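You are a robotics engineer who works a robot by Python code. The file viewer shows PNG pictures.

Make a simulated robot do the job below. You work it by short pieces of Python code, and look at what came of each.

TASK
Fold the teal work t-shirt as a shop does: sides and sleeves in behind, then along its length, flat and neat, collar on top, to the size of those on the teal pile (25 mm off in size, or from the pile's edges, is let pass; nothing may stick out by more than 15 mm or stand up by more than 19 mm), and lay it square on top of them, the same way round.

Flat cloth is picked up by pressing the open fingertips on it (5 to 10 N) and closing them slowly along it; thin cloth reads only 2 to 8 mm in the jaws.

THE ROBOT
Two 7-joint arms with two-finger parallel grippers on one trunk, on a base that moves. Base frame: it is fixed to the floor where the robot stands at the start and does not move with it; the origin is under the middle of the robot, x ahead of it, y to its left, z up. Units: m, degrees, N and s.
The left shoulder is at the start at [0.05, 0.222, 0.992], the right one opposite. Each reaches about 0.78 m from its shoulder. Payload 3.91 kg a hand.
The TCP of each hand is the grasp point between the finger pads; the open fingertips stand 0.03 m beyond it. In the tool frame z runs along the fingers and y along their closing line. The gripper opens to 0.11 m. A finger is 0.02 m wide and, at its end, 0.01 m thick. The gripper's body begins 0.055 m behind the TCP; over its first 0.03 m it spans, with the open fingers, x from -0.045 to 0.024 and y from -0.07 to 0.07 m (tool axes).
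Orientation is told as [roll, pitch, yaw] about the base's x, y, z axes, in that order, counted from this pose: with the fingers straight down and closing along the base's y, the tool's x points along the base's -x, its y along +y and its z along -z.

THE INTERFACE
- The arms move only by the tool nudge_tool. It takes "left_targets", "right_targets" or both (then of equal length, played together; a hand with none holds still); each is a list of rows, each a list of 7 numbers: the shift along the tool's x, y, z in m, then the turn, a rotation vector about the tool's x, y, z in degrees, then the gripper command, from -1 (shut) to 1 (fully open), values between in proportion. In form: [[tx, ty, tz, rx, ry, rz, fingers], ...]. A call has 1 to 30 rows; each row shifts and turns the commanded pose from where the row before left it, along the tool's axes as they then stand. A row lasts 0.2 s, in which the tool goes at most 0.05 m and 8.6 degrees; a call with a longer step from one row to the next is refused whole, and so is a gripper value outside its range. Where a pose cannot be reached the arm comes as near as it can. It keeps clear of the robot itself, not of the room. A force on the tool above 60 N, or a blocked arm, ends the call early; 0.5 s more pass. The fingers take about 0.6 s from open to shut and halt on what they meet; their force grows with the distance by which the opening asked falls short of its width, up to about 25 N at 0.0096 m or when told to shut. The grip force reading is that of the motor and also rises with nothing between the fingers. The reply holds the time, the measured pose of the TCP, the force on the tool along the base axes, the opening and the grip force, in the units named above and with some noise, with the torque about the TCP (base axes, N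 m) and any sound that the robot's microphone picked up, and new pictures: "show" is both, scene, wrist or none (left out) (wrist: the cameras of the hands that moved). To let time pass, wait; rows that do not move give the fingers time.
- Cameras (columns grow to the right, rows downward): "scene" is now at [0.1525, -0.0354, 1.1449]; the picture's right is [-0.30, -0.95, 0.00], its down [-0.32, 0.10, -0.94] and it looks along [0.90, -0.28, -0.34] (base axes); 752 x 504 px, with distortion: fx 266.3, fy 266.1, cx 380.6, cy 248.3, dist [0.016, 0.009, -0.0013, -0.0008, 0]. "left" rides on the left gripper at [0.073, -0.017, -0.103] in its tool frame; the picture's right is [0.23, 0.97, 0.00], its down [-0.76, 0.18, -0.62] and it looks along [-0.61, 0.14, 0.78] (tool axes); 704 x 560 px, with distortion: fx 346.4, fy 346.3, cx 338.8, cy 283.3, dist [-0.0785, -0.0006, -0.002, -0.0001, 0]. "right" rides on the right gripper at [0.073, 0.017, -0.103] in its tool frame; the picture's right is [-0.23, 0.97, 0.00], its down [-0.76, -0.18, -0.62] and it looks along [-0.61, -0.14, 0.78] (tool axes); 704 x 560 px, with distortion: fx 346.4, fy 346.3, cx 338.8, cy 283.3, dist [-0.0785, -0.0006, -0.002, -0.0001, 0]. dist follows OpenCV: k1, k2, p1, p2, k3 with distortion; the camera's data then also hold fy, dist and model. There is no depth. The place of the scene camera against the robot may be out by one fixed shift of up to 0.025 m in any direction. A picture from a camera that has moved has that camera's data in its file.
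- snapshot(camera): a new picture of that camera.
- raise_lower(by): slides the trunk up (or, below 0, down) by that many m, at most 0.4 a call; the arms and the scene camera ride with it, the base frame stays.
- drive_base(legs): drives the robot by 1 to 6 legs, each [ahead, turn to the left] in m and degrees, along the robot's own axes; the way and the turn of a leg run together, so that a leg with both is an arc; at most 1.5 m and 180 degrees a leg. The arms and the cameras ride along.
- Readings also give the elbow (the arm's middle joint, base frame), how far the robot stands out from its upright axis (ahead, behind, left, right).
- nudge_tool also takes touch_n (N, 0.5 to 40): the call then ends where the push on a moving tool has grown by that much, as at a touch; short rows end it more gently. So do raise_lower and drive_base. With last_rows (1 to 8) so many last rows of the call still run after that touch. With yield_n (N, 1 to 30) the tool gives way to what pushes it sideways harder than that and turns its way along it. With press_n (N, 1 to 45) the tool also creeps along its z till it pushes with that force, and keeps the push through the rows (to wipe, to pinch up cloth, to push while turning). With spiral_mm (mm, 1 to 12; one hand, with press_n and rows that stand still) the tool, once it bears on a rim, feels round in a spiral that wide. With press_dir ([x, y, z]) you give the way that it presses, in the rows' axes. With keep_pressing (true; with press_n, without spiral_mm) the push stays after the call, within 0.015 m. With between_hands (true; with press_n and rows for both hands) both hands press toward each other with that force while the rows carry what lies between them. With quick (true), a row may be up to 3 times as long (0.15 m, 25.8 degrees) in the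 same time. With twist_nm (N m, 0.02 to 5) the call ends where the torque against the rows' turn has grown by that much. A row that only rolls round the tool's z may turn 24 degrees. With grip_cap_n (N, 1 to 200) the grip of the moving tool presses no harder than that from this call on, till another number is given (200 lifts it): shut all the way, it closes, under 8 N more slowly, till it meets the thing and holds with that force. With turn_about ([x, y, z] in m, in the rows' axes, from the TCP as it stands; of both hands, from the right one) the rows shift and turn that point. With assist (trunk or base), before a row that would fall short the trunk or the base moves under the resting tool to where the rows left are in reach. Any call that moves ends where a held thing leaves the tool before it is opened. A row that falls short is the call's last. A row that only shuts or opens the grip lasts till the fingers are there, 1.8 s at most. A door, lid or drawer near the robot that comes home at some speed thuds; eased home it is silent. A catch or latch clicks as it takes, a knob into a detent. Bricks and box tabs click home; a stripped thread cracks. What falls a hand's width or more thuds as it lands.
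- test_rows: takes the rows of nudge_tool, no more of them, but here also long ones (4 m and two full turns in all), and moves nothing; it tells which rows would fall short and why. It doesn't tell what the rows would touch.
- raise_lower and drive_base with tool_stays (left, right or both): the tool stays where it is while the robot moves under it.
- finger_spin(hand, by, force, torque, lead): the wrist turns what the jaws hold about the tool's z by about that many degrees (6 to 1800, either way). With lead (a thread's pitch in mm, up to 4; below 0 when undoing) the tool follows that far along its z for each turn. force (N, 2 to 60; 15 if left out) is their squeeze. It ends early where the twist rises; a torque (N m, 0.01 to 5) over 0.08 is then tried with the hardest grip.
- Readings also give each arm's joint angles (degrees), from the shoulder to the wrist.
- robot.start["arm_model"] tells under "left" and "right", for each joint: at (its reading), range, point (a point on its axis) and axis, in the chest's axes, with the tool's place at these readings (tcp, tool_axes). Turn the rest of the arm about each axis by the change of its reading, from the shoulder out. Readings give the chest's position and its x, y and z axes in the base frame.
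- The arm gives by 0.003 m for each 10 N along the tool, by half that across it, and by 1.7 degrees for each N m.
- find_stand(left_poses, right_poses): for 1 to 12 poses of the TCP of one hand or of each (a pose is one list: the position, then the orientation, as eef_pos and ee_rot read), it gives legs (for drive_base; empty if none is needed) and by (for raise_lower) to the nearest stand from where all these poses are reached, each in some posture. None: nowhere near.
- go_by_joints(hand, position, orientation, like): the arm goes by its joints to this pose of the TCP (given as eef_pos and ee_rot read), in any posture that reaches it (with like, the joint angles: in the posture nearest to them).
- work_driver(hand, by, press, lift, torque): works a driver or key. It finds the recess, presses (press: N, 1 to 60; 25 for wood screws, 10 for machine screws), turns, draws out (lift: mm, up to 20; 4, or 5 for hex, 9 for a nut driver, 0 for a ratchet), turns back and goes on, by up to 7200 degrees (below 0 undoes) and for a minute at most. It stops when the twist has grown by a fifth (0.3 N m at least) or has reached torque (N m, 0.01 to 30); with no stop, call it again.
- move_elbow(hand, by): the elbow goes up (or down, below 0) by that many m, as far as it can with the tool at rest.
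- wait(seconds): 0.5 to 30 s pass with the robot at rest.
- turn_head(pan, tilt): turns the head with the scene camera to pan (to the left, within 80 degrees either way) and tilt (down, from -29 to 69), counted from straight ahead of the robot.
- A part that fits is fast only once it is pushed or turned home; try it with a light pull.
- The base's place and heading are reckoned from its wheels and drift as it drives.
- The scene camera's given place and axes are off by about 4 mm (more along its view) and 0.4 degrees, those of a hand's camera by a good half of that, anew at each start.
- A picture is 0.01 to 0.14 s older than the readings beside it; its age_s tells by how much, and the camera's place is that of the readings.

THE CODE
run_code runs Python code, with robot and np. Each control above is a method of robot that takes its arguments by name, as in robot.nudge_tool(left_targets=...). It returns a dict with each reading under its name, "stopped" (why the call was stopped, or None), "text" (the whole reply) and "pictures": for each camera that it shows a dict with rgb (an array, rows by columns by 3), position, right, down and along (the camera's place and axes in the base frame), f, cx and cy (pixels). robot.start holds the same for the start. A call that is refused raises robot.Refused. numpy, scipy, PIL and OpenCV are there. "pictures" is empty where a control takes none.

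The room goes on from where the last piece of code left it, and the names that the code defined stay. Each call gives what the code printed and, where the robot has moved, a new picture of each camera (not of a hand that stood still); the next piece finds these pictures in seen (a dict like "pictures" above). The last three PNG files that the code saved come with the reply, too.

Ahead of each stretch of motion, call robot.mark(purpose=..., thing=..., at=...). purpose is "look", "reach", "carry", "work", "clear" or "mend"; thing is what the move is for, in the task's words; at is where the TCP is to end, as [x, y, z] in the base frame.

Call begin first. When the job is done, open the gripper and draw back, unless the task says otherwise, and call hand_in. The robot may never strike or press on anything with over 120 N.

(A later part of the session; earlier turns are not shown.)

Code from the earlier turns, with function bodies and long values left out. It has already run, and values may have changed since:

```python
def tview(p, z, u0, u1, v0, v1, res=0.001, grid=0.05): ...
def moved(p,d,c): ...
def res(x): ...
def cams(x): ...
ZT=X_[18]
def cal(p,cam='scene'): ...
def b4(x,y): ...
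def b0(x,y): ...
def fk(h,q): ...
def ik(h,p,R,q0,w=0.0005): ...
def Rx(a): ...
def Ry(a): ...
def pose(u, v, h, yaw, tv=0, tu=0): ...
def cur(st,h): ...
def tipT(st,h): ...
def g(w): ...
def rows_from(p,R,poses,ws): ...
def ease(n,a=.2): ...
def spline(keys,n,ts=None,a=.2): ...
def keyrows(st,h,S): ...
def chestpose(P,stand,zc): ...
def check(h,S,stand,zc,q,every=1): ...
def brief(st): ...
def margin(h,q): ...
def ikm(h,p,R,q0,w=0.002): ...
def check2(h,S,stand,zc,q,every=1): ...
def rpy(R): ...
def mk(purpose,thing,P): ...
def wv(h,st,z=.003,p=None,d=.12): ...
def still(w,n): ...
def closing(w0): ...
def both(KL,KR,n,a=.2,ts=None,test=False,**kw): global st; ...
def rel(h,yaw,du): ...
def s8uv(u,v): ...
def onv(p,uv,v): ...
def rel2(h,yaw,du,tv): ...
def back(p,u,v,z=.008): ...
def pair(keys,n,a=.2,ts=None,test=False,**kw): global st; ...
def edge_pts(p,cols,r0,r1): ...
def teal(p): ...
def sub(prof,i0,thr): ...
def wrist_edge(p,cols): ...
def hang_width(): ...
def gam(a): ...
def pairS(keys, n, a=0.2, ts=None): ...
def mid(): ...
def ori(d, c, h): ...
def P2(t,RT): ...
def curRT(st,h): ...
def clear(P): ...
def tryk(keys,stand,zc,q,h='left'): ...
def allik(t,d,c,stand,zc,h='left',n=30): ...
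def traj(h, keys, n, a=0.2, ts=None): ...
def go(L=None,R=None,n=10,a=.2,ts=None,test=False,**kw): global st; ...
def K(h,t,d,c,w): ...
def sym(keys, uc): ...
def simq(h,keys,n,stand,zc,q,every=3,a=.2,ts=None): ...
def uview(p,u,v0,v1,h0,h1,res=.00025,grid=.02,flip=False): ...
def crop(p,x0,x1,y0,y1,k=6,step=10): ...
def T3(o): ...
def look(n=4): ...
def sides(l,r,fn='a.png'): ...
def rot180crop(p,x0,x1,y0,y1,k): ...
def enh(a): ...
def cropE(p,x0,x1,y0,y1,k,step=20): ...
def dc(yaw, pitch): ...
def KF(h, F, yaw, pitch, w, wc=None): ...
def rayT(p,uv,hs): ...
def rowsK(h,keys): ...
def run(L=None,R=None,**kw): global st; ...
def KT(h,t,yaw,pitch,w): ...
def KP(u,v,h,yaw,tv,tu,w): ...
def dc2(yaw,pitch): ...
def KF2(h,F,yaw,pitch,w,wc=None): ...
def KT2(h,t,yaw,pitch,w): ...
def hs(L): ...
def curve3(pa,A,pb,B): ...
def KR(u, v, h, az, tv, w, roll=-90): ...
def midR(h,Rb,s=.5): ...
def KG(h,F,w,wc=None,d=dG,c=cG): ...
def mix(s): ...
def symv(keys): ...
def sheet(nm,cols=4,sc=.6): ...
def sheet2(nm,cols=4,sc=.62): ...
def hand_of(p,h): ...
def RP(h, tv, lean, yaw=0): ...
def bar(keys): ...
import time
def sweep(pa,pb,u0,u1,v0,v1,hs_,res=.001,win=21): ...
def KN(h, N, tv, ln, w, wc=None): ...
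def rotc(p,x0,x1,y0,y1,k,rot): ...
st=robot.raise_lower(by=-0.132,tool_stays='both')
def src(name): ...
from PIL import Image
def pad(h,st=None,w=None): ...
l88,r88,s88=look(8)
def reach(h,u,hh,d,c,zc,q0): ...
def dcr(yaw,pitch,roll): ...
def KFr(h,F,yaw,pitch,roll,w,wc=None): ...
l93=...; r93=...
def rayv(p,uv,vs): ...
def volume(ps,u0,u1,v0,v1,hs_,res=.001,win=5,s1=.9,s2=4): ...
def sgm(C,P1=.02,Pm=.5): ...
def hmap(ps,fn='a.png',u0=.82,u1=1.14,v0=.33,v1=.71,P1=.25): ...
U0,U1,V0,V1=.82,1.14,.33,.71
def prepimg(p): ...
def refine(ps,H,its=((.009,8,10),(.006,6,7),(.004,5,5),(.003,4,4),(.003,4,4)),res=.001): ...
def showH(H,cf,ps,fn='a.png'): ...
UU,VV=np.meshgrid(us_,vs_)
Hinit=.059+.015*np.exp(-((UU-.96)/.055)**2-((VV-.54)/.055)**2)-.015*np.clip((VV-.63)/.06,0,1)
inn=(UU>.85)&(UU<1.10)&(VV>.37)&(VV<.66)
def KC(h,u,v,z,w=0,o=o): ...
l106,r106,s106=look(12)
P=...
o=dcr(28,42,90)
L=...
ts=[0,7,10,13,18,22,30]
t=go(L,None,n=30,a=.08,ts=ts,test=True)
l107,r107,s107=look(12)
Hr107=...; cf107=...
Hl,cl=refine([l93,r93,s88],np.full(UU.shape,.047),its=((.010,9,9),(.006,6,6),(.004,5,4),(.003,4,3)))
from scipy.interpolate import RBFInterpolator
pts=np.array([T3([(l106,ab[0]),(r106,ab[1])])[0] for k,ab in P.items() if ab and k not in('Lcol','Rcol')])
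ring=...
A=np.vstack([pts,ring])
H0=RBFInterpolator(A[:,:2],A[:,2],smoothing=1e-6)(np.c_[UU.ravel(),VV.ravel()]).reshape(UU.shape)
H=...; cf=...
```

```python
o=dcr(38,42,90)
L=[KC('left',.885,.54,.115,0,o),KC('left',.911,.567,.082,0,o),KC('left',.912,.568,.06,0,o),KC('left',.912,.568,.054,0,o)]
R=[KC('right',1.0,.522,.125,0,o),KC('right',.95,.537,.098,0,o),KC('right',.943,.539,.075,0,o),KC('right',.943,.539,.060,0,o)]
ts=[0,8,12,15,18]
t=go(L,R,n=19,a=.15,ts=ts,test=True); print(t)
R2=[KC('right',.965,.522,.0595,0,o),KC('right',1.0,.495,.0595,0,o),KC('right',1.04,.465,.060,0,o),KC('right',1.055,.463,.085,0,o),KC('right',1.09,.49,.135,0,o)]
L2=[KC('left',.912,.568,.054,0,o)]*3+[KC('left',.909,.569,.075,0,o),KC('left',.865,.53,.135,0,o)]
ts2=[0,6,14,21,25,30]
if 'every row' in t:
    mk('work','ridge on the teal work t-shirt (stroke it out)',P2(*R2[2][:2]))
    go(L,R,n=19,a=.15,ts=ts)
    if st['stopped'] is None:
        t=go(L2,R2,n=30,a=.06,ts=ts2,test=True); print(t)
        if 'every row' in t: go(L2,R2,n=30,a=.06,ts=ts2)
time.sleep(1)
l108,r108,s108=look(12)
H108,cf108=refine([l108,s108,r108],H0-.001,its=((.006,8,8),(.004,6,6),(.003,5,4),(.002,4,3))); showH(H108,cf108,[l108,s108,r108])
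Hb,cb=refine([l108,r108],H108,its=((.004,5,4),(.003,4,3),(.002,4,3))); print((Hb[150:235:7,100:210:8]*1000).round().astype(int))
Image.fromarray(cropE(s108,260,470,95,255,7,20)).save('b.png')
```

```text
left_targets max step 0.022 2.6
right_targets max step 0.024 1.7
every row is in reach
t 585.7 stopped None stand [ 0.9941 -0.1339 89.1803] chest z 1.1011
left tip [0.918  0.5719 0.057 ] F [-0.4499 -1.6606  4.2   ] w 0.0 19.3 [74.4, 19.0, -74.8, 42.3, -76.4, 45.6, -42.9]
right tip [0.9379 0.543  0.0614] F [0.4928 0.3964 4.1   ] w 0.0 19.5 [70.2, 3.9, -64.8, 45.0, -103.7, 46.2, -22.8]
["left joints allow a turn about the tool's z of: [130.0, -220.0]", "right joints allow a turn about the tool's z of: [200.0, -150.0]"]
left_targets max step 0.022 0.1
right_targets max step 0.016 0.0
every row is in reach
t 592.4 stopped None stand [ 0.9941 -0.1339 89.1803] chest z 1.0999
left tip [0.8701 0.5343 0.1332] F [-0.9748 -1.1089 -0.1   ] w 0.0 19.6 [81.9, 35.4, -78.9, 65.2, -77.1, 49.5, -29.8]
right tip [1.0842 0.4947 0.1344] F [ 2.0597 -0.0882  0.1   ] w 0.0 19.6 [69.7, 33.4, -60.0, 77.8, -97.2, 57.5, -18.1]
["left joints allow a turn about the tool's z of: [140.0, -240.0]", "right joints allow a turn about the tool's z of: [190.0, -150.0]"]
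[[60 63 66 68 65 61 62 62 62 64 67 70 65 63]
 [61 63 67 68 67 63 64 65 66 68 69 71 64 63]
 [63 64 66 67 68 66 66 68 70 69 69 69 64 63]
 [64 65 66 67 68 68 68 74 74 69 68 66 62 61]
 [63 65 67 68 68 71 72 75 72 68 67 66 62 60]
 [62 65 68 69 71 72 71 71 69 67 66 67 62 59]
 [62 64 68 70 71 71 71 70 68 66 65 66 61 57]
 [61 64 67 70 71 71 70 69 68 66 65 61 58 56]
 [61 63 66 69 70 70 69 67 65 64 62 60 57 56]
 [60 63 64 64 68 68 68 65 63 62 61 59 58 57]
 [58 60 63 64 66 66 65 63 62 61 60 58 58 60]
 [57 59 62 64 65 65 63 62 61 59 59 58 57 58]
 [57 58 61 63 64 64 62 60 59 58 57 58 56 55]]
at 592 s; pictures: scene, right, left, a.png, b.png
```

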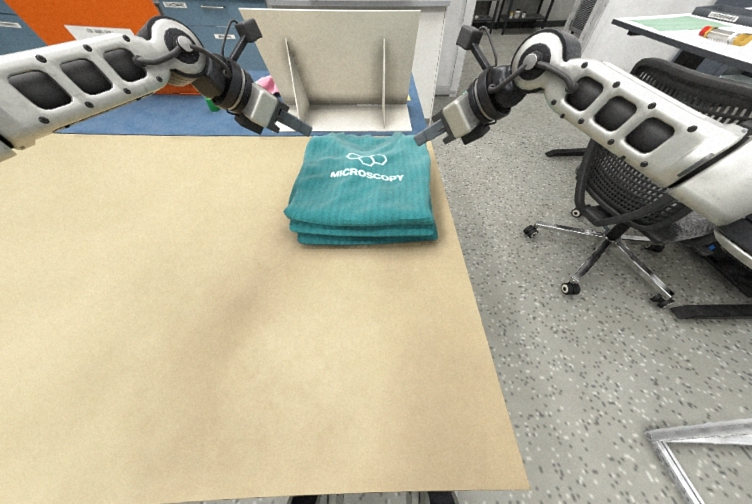

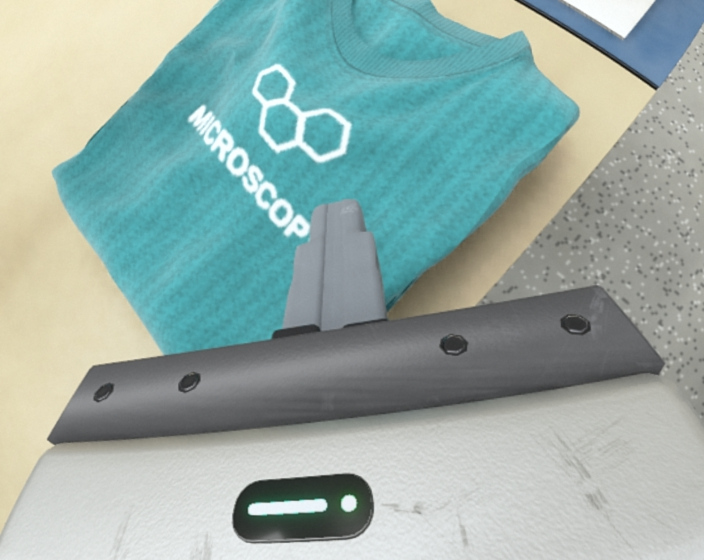

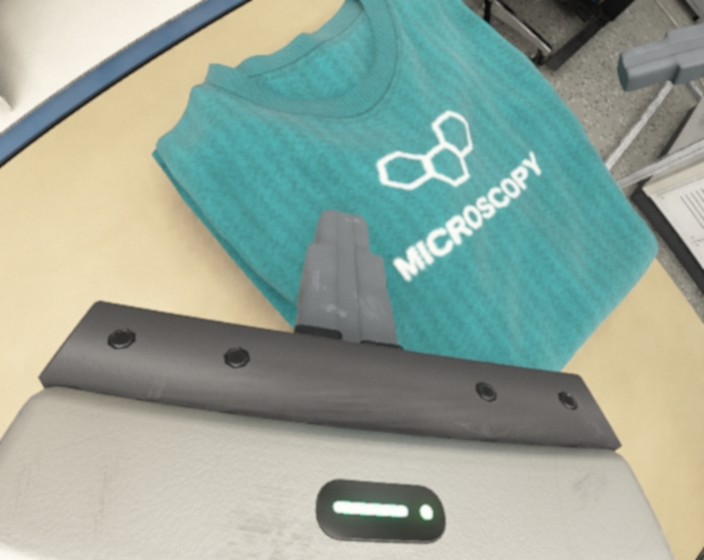

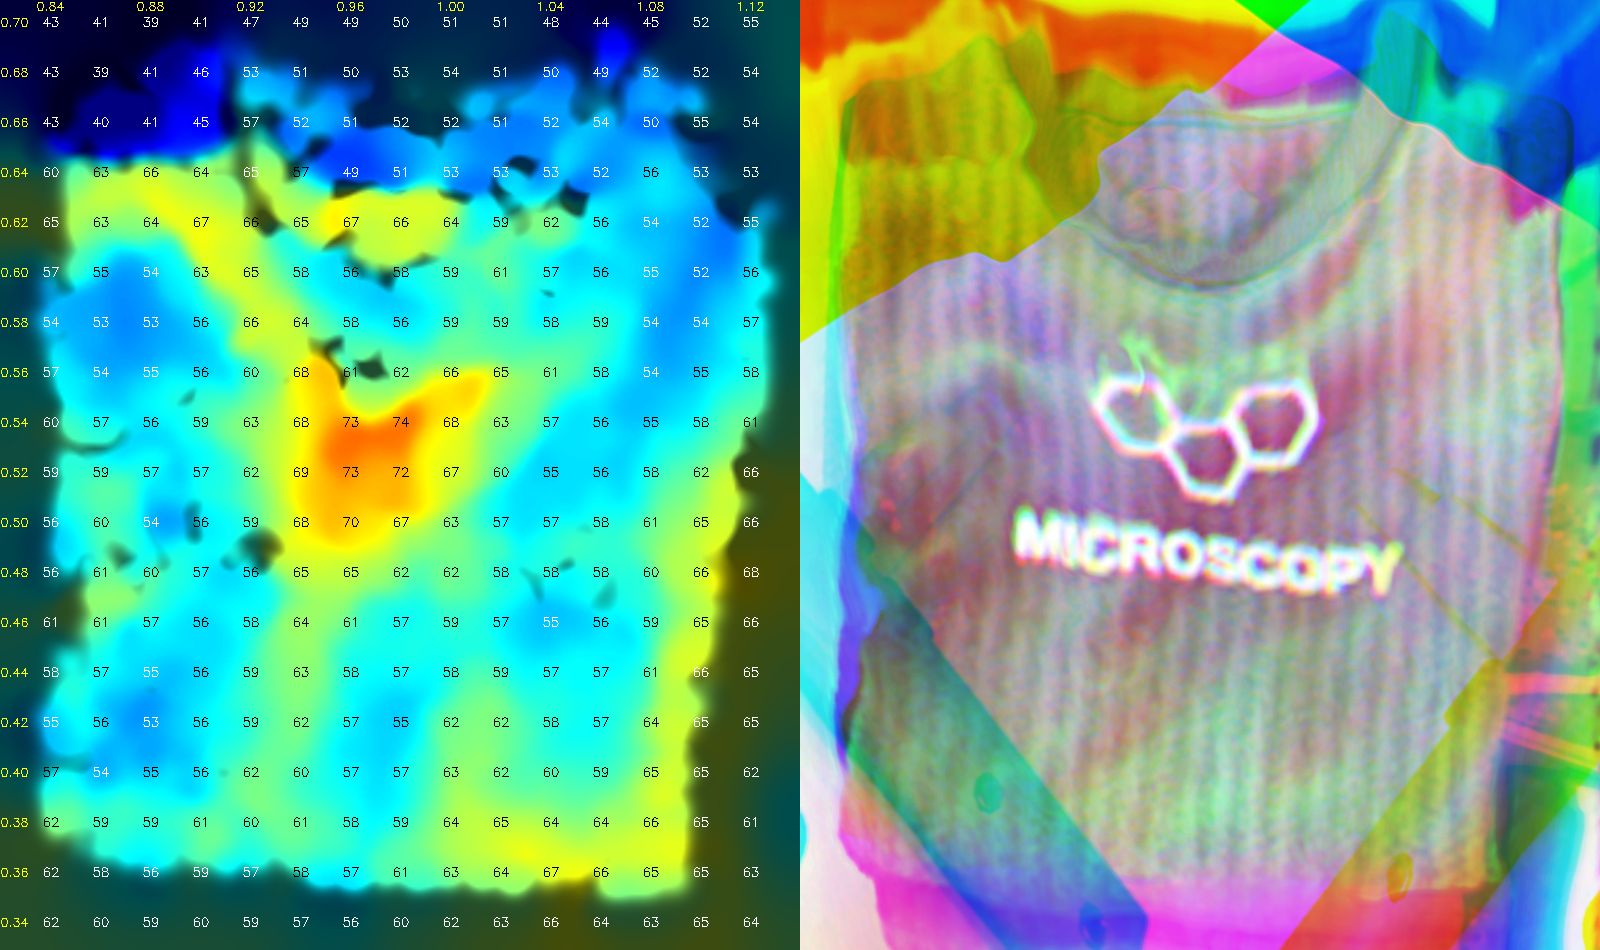

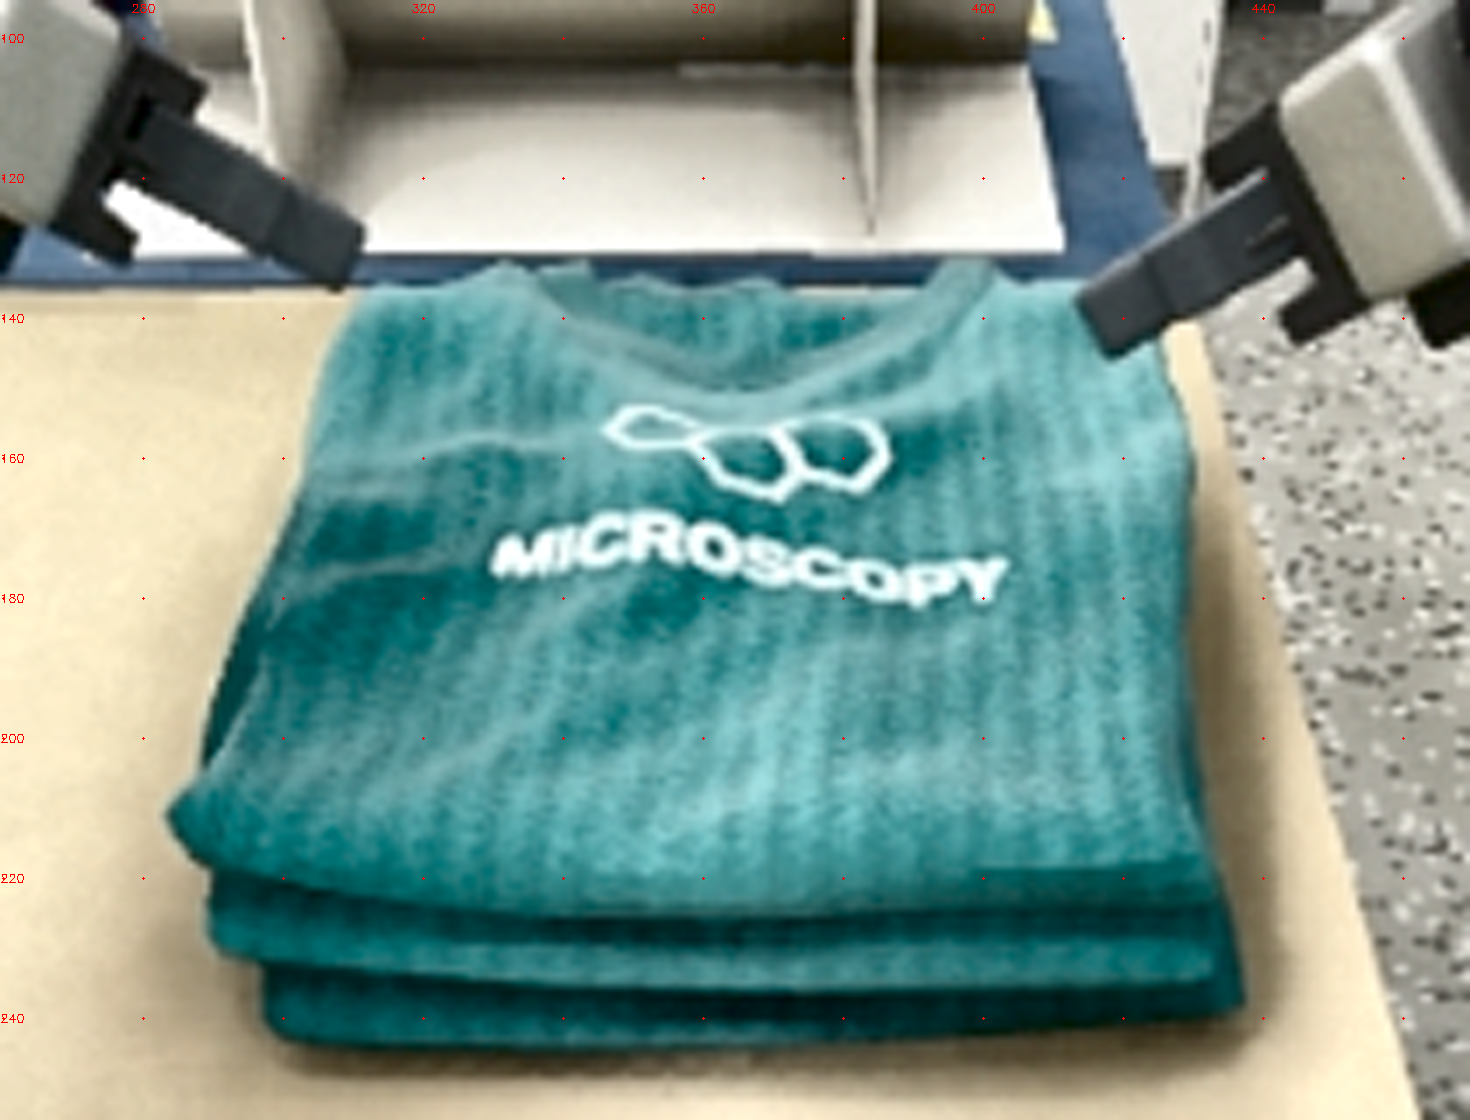

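```python
l109,r109,s109=look(109)
```

```text
at 592 s; pictures: none, as the robot has not moved
```

```python
l109,r109,s109=look(4)
Image.fromarray(np.hstack([enh(gam(l109['rgb'])),enh(gam(r109['rgb']))])).save('a.png')
c=cropE(s109,260,470,95,255,7,20)
print(type(c))
if c is not None:
    (c if isinstance(c,Image.Image) else Image.fromarray(c)).save('b.png')
print(st['text'][:1200])
```

```text
<class 'numpy.ndarray'>
t: 592.4
left_eef_pos: [1.3449, -0.3101, 0.9522]
left_ee_rot: [-0.2, 47.7, -162.5]
left_force: [-1.3, -0.7, -0.1]
left_torque: [0.11, -0.23, 0.06]
left_width: 0.0
left_gripper_force: 19.6
left_joint angles: [81.9, 35.4, -78.9, 65.2, -77.1, 49.5, -29.8]
left_elbow: [1.003, -0.553, 1.068]
right_eef_pos: [1.5647, -0.4339, 0.9533]
right_ee_rot: [0.0, 47.9, -58.1]
right_force: [1.9, -0.8, 0.1]
right_torque: [-0.05, 0.43, -0.1]
right_width: 0.0
right_gripper_force: 19.6
right_joint angles: [69.7, 33.4, -60.0, 77.8, -97.2, 57.5, -18.1]
right_elbow: [1.7, -0.829, 1.02]
left joints allow a turn about the tool's z of: [140.0, -240.0]
right joints allow a turn about the tool's z of: [190.0, -150.0]
trunk travel left (down, up): [-0.342, 0.14]
robot x, y, heading: [1.2495, -0.9729, 68.8]
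stands out: [0.68, 0.29, 0.44, 0.44]
chest position: [1.2471, -0.9708, 1.0999]
chest axes: [[0.3602, 0.9329, 0.0], [-0.9329, 0.3602, 0.0], [0.0, 0.0, 1.0]]
head pan, tilt: [-0.1, 50.0]
at 592 s; pictures: a.png, b.png
```

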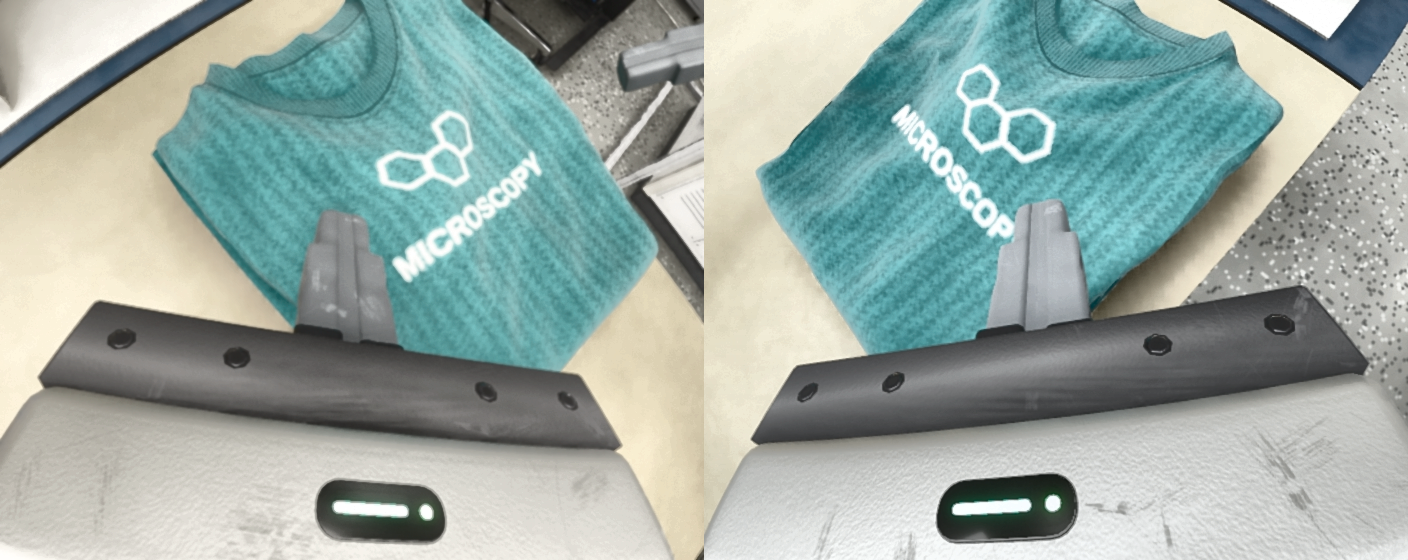

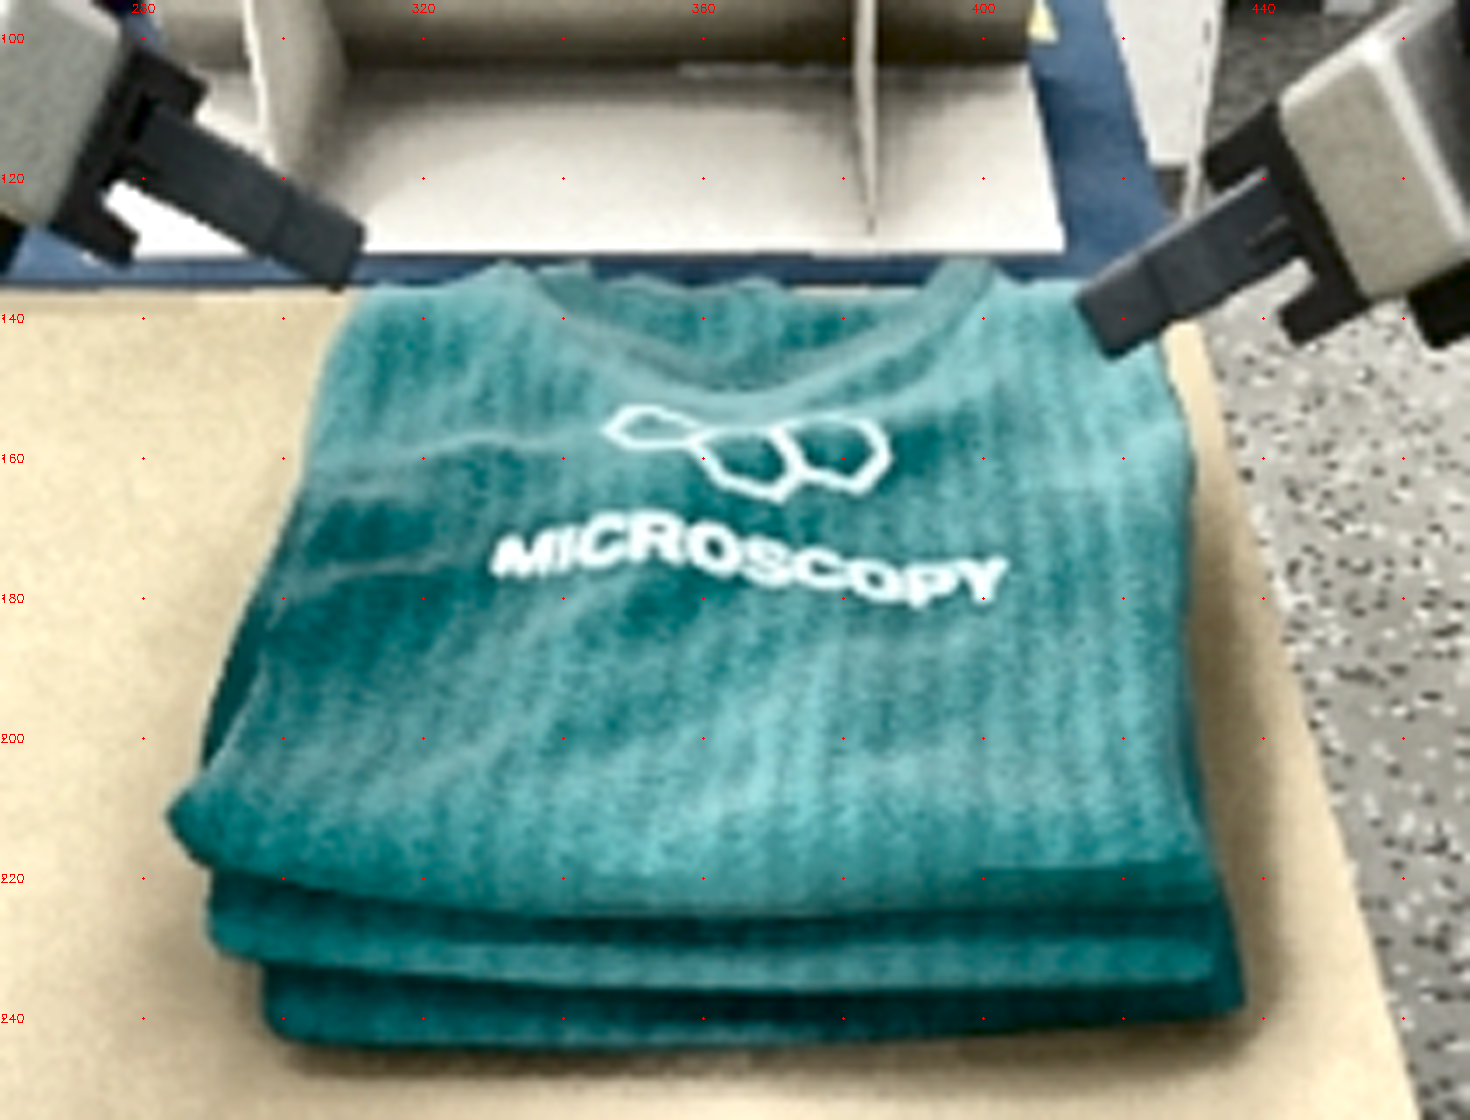

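```python
Image.fromarray(np.hstack([tview(s109,ZT+.057,.80,1.16,.32,.73,.0005),tview(r109,ZT+.057,.80,1.16,.32,.73,.0005)])).save('a.png')
```

```text
at 592 s; pictures: a.png
```

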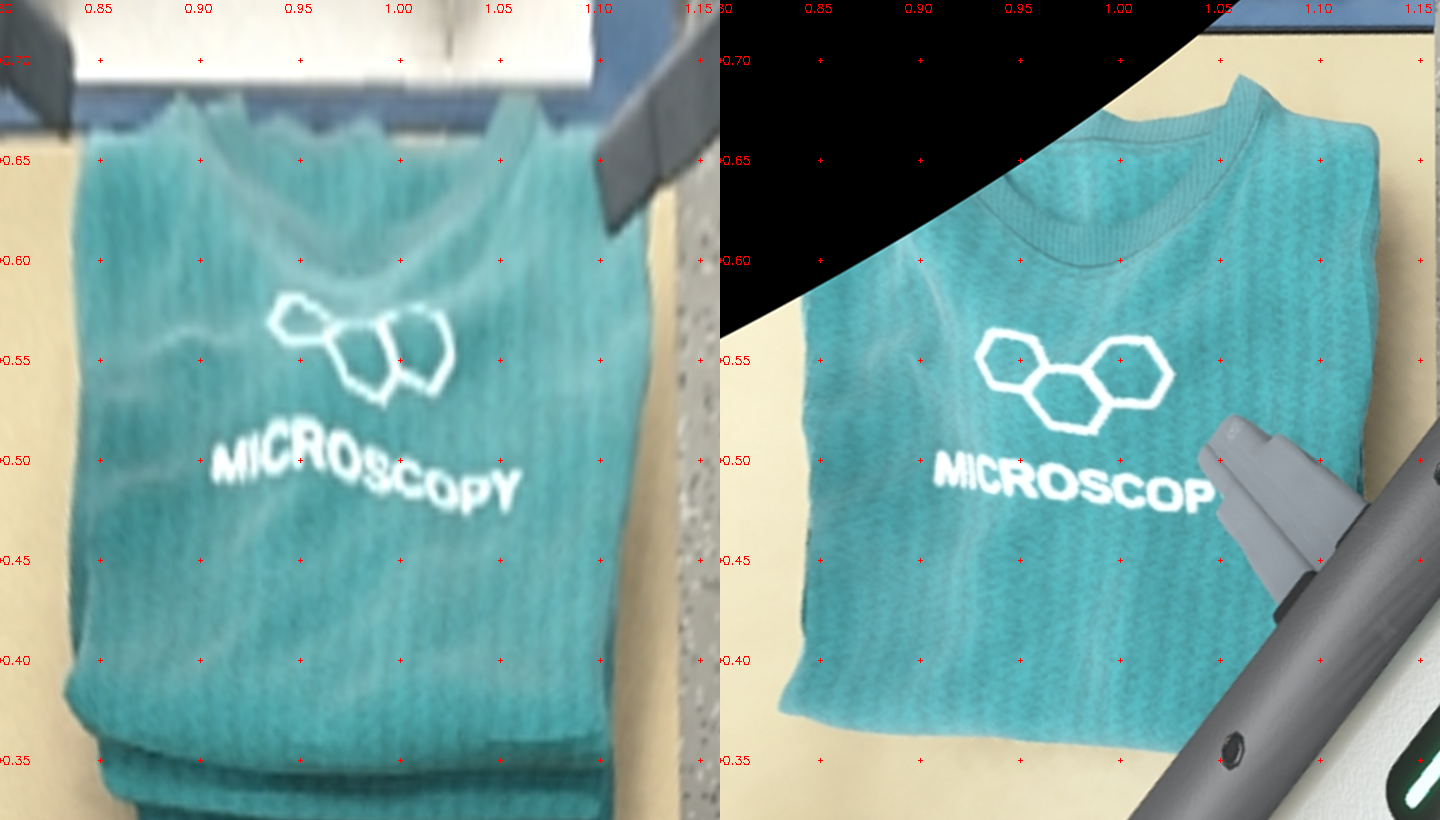

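```python
Hh=H108
for v in np.arange(.56,.39,-.02):
    print('%.2f'%v,[int(round(1000*Hh[int((V1-v)/.001),int((u-U0)/.001)])) for u in np.arange(.85,.95,.01)])
o=dcr(38,42,90)
Ks=[KC('left',.874,.468,.078,0,o),KC('left',.874,.468,.0565,0,o)]
print(go(L=Ks,n=10,test=True))
```

```text
0.56 [56, 54, 54, 55, 56, 56, 56, 60, 63, 68]
0.54 [59, 57, 57, 56, 57, 59, 62, 63, 65, 68]
0.52 [59, 59, 59, 57, 55, 57, 58, 62, 65, 69]
0.50 [58, 60, 59, 54, 53, 56, 57, 59, 65, 68]
0.48 [58, 61, 60, 60, 58, 57, 56, 56, 62, 65]
0.46 [62, 61, 57, 57, 56, 56, 56, 58, 62, 64]
0.44 [58, 57, 56, 55, 54, 56, 57, 59, 62, 63]
0.42 [57, 56, 53, 53, 55, 56, 57, 59, 61, 62]
0.40 [57, 54, 56, 55, 56, 56, 60, 62, 61, 60]
left_targets max step 0.016 0.0
every row is in reach
at 592 s; pictures: scene
```

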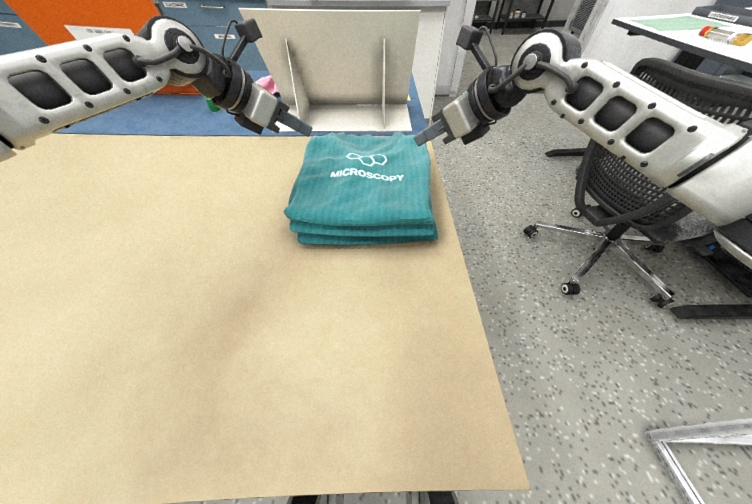

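```python
Ks=[KC('left',.876,.470,.078,0,o),KC('left',.875,.470,.0565,0,o)]
mk('reach','teal work t-shirt',P2(*Ks[-1][:2]))
go(L=Ks,n=10)
k=KC('left',.863,.468,.0565,0,o)
mk('work','teal work t-shirt',P2(*k[:2]))
go(L=[k],n=5)
l110,r110,s110=look(4)
Image.fromarray(np.hstack([tview(s110,ZT+.057,.80,1.16,.32,.73,.0005),tview(r110,ZT+.057,.80,1.16,.32,.73,.0005)])).save('a.png')
```

```text
t 594.8 stopped None stand [ 0.9941 -0.1339 89.1803] chest z 1.0999
left tip [0.8804 0.4736 0.057 ] F [-0.7659 -1.6713  3.    ] w 0.0 19.2 [73.9, 43.7, -83.8, 83.5, -87.1, 37.3, -19.0]
right tip [1.0842 0.4944 0.1342] F [ 2.0945 -0.182   0.1   ] w 0.0 20.1 [69.6, 33.4, -60.0, 77.9, -97.3, 57.5, -18.0]
["left joints allow a turn about the tool's z of: [150.0, -190.0]"]
t 596.1 stopped None stand [ 0.9941 -0.1339 89.1803] chest z 1.0999
left tip [0.8684 0.4722 0.0563] F [ 0.1634 -0.1527  3.4   ] w 0.0 19.5 [73.1, 45.3, -82.9, 83.6, -85.2, 37.5, -21.7]
right tip [1.0842 0.4943 0.1341] F [ 2.0597 -0.0882  0.1   ] w 0.0 19.2 [69.6, 33.4, -60.0, 77.9, -97.3, 57.5, -18.0]
["left joints allow a turn about the tool's z of: [150.0, -260.0]"]
at 597 s; pictures: scene, left, a.png
```

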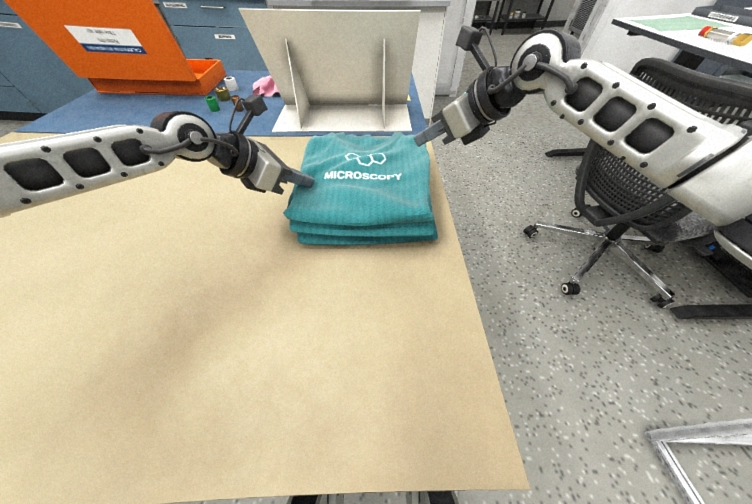

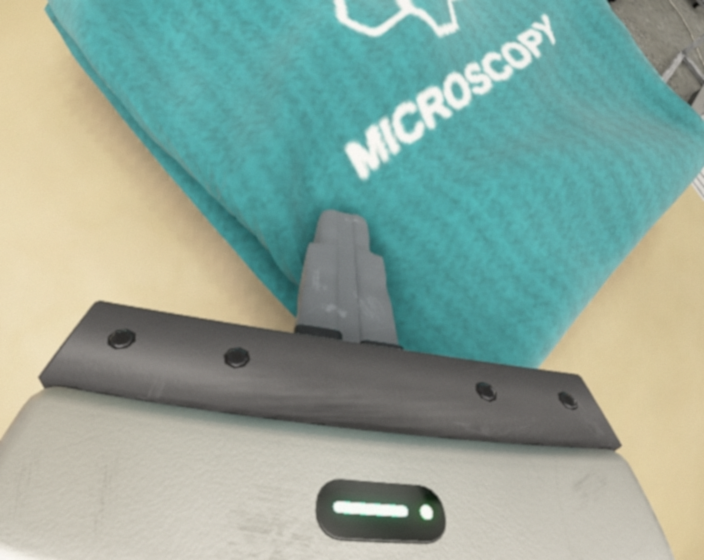

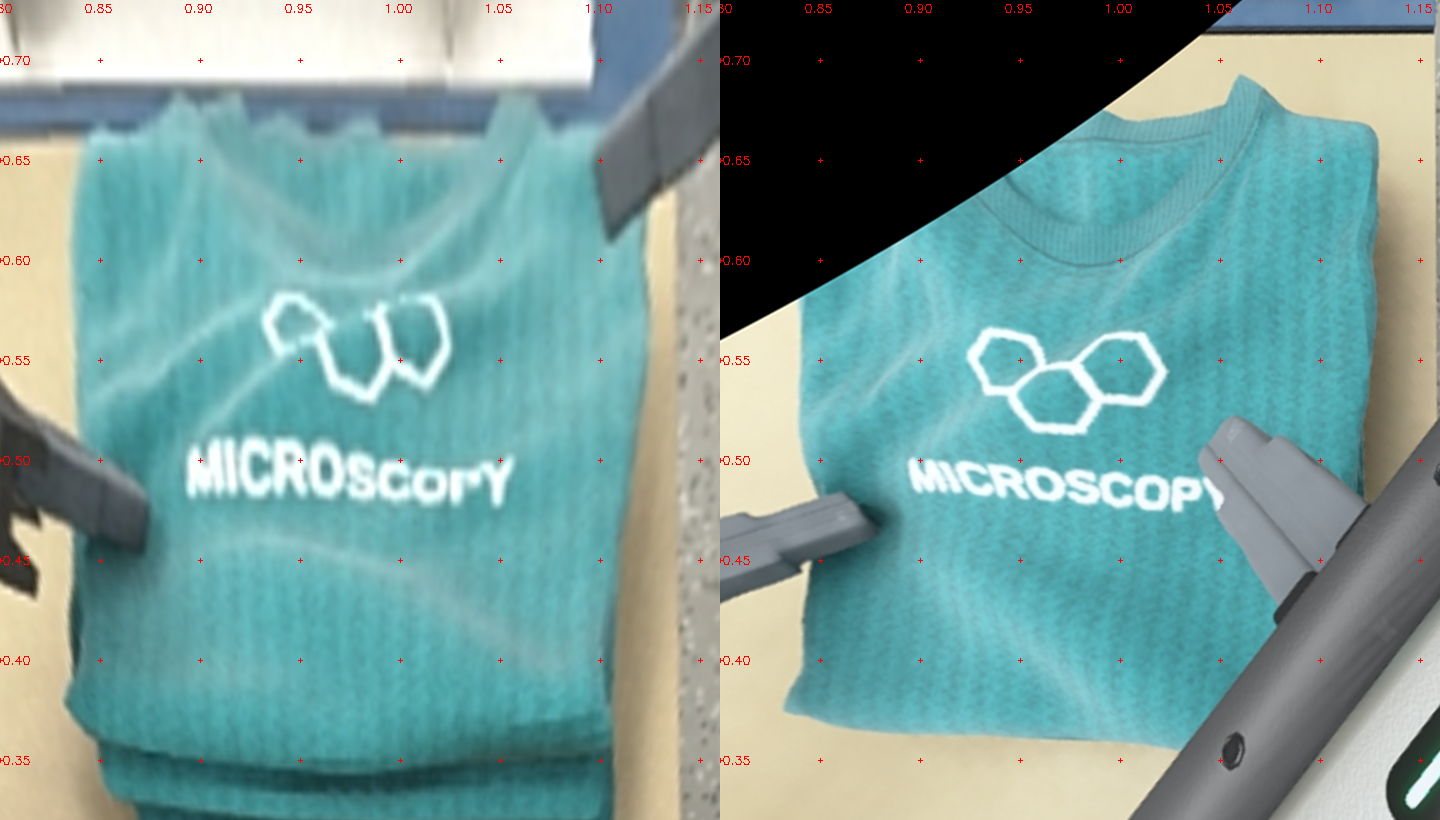

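```python
Ks=[KC('left',.863,.468,.075,0,o),KC('left',.858,.50,.133,0,o)]
mk('clear','teal work t-shirt',P2(*Ks[-1][:2]))
go(L=Ks,n=9)
l111,r111,s111=look(4)
H111,cf111=refine([l111,r111,s111],H108)
showH(H111,cf111,[l111,r111,s111])
Image.fromarray(cropE(s111,260,470,95,255,7,20)).save('b.png')
Image.fromarray(np.hstack([enh(gam(l111['rgb'])),enh(gam(r111['rgb']))])).save('c.png')
```

```text
t 599.6 stopped None stand [ 0.9941 -0.1339 89.1803] chest z 1.0999
left tip [0.863  0.5042 0.1332] F [-0.9667 -2.2793  1.    ] w 0.0 19.8 [80.7, 41.8, -78.8, 76.3, -80.2, 48.1, -24.1]
right tip [1.0841 0.4944 0.134 ] F [ 2.1534 -0.0534  0.1   ] w 0.0 19.9 [69.6, 33.4, -60.0, 77.9, -97.3, 57.5, -18.0]
["left joints allow a turn about the tool's z of: [140.0, -200.0]"]
at 600 s; pictures: scene, left, a.png, b.png, c.png
```

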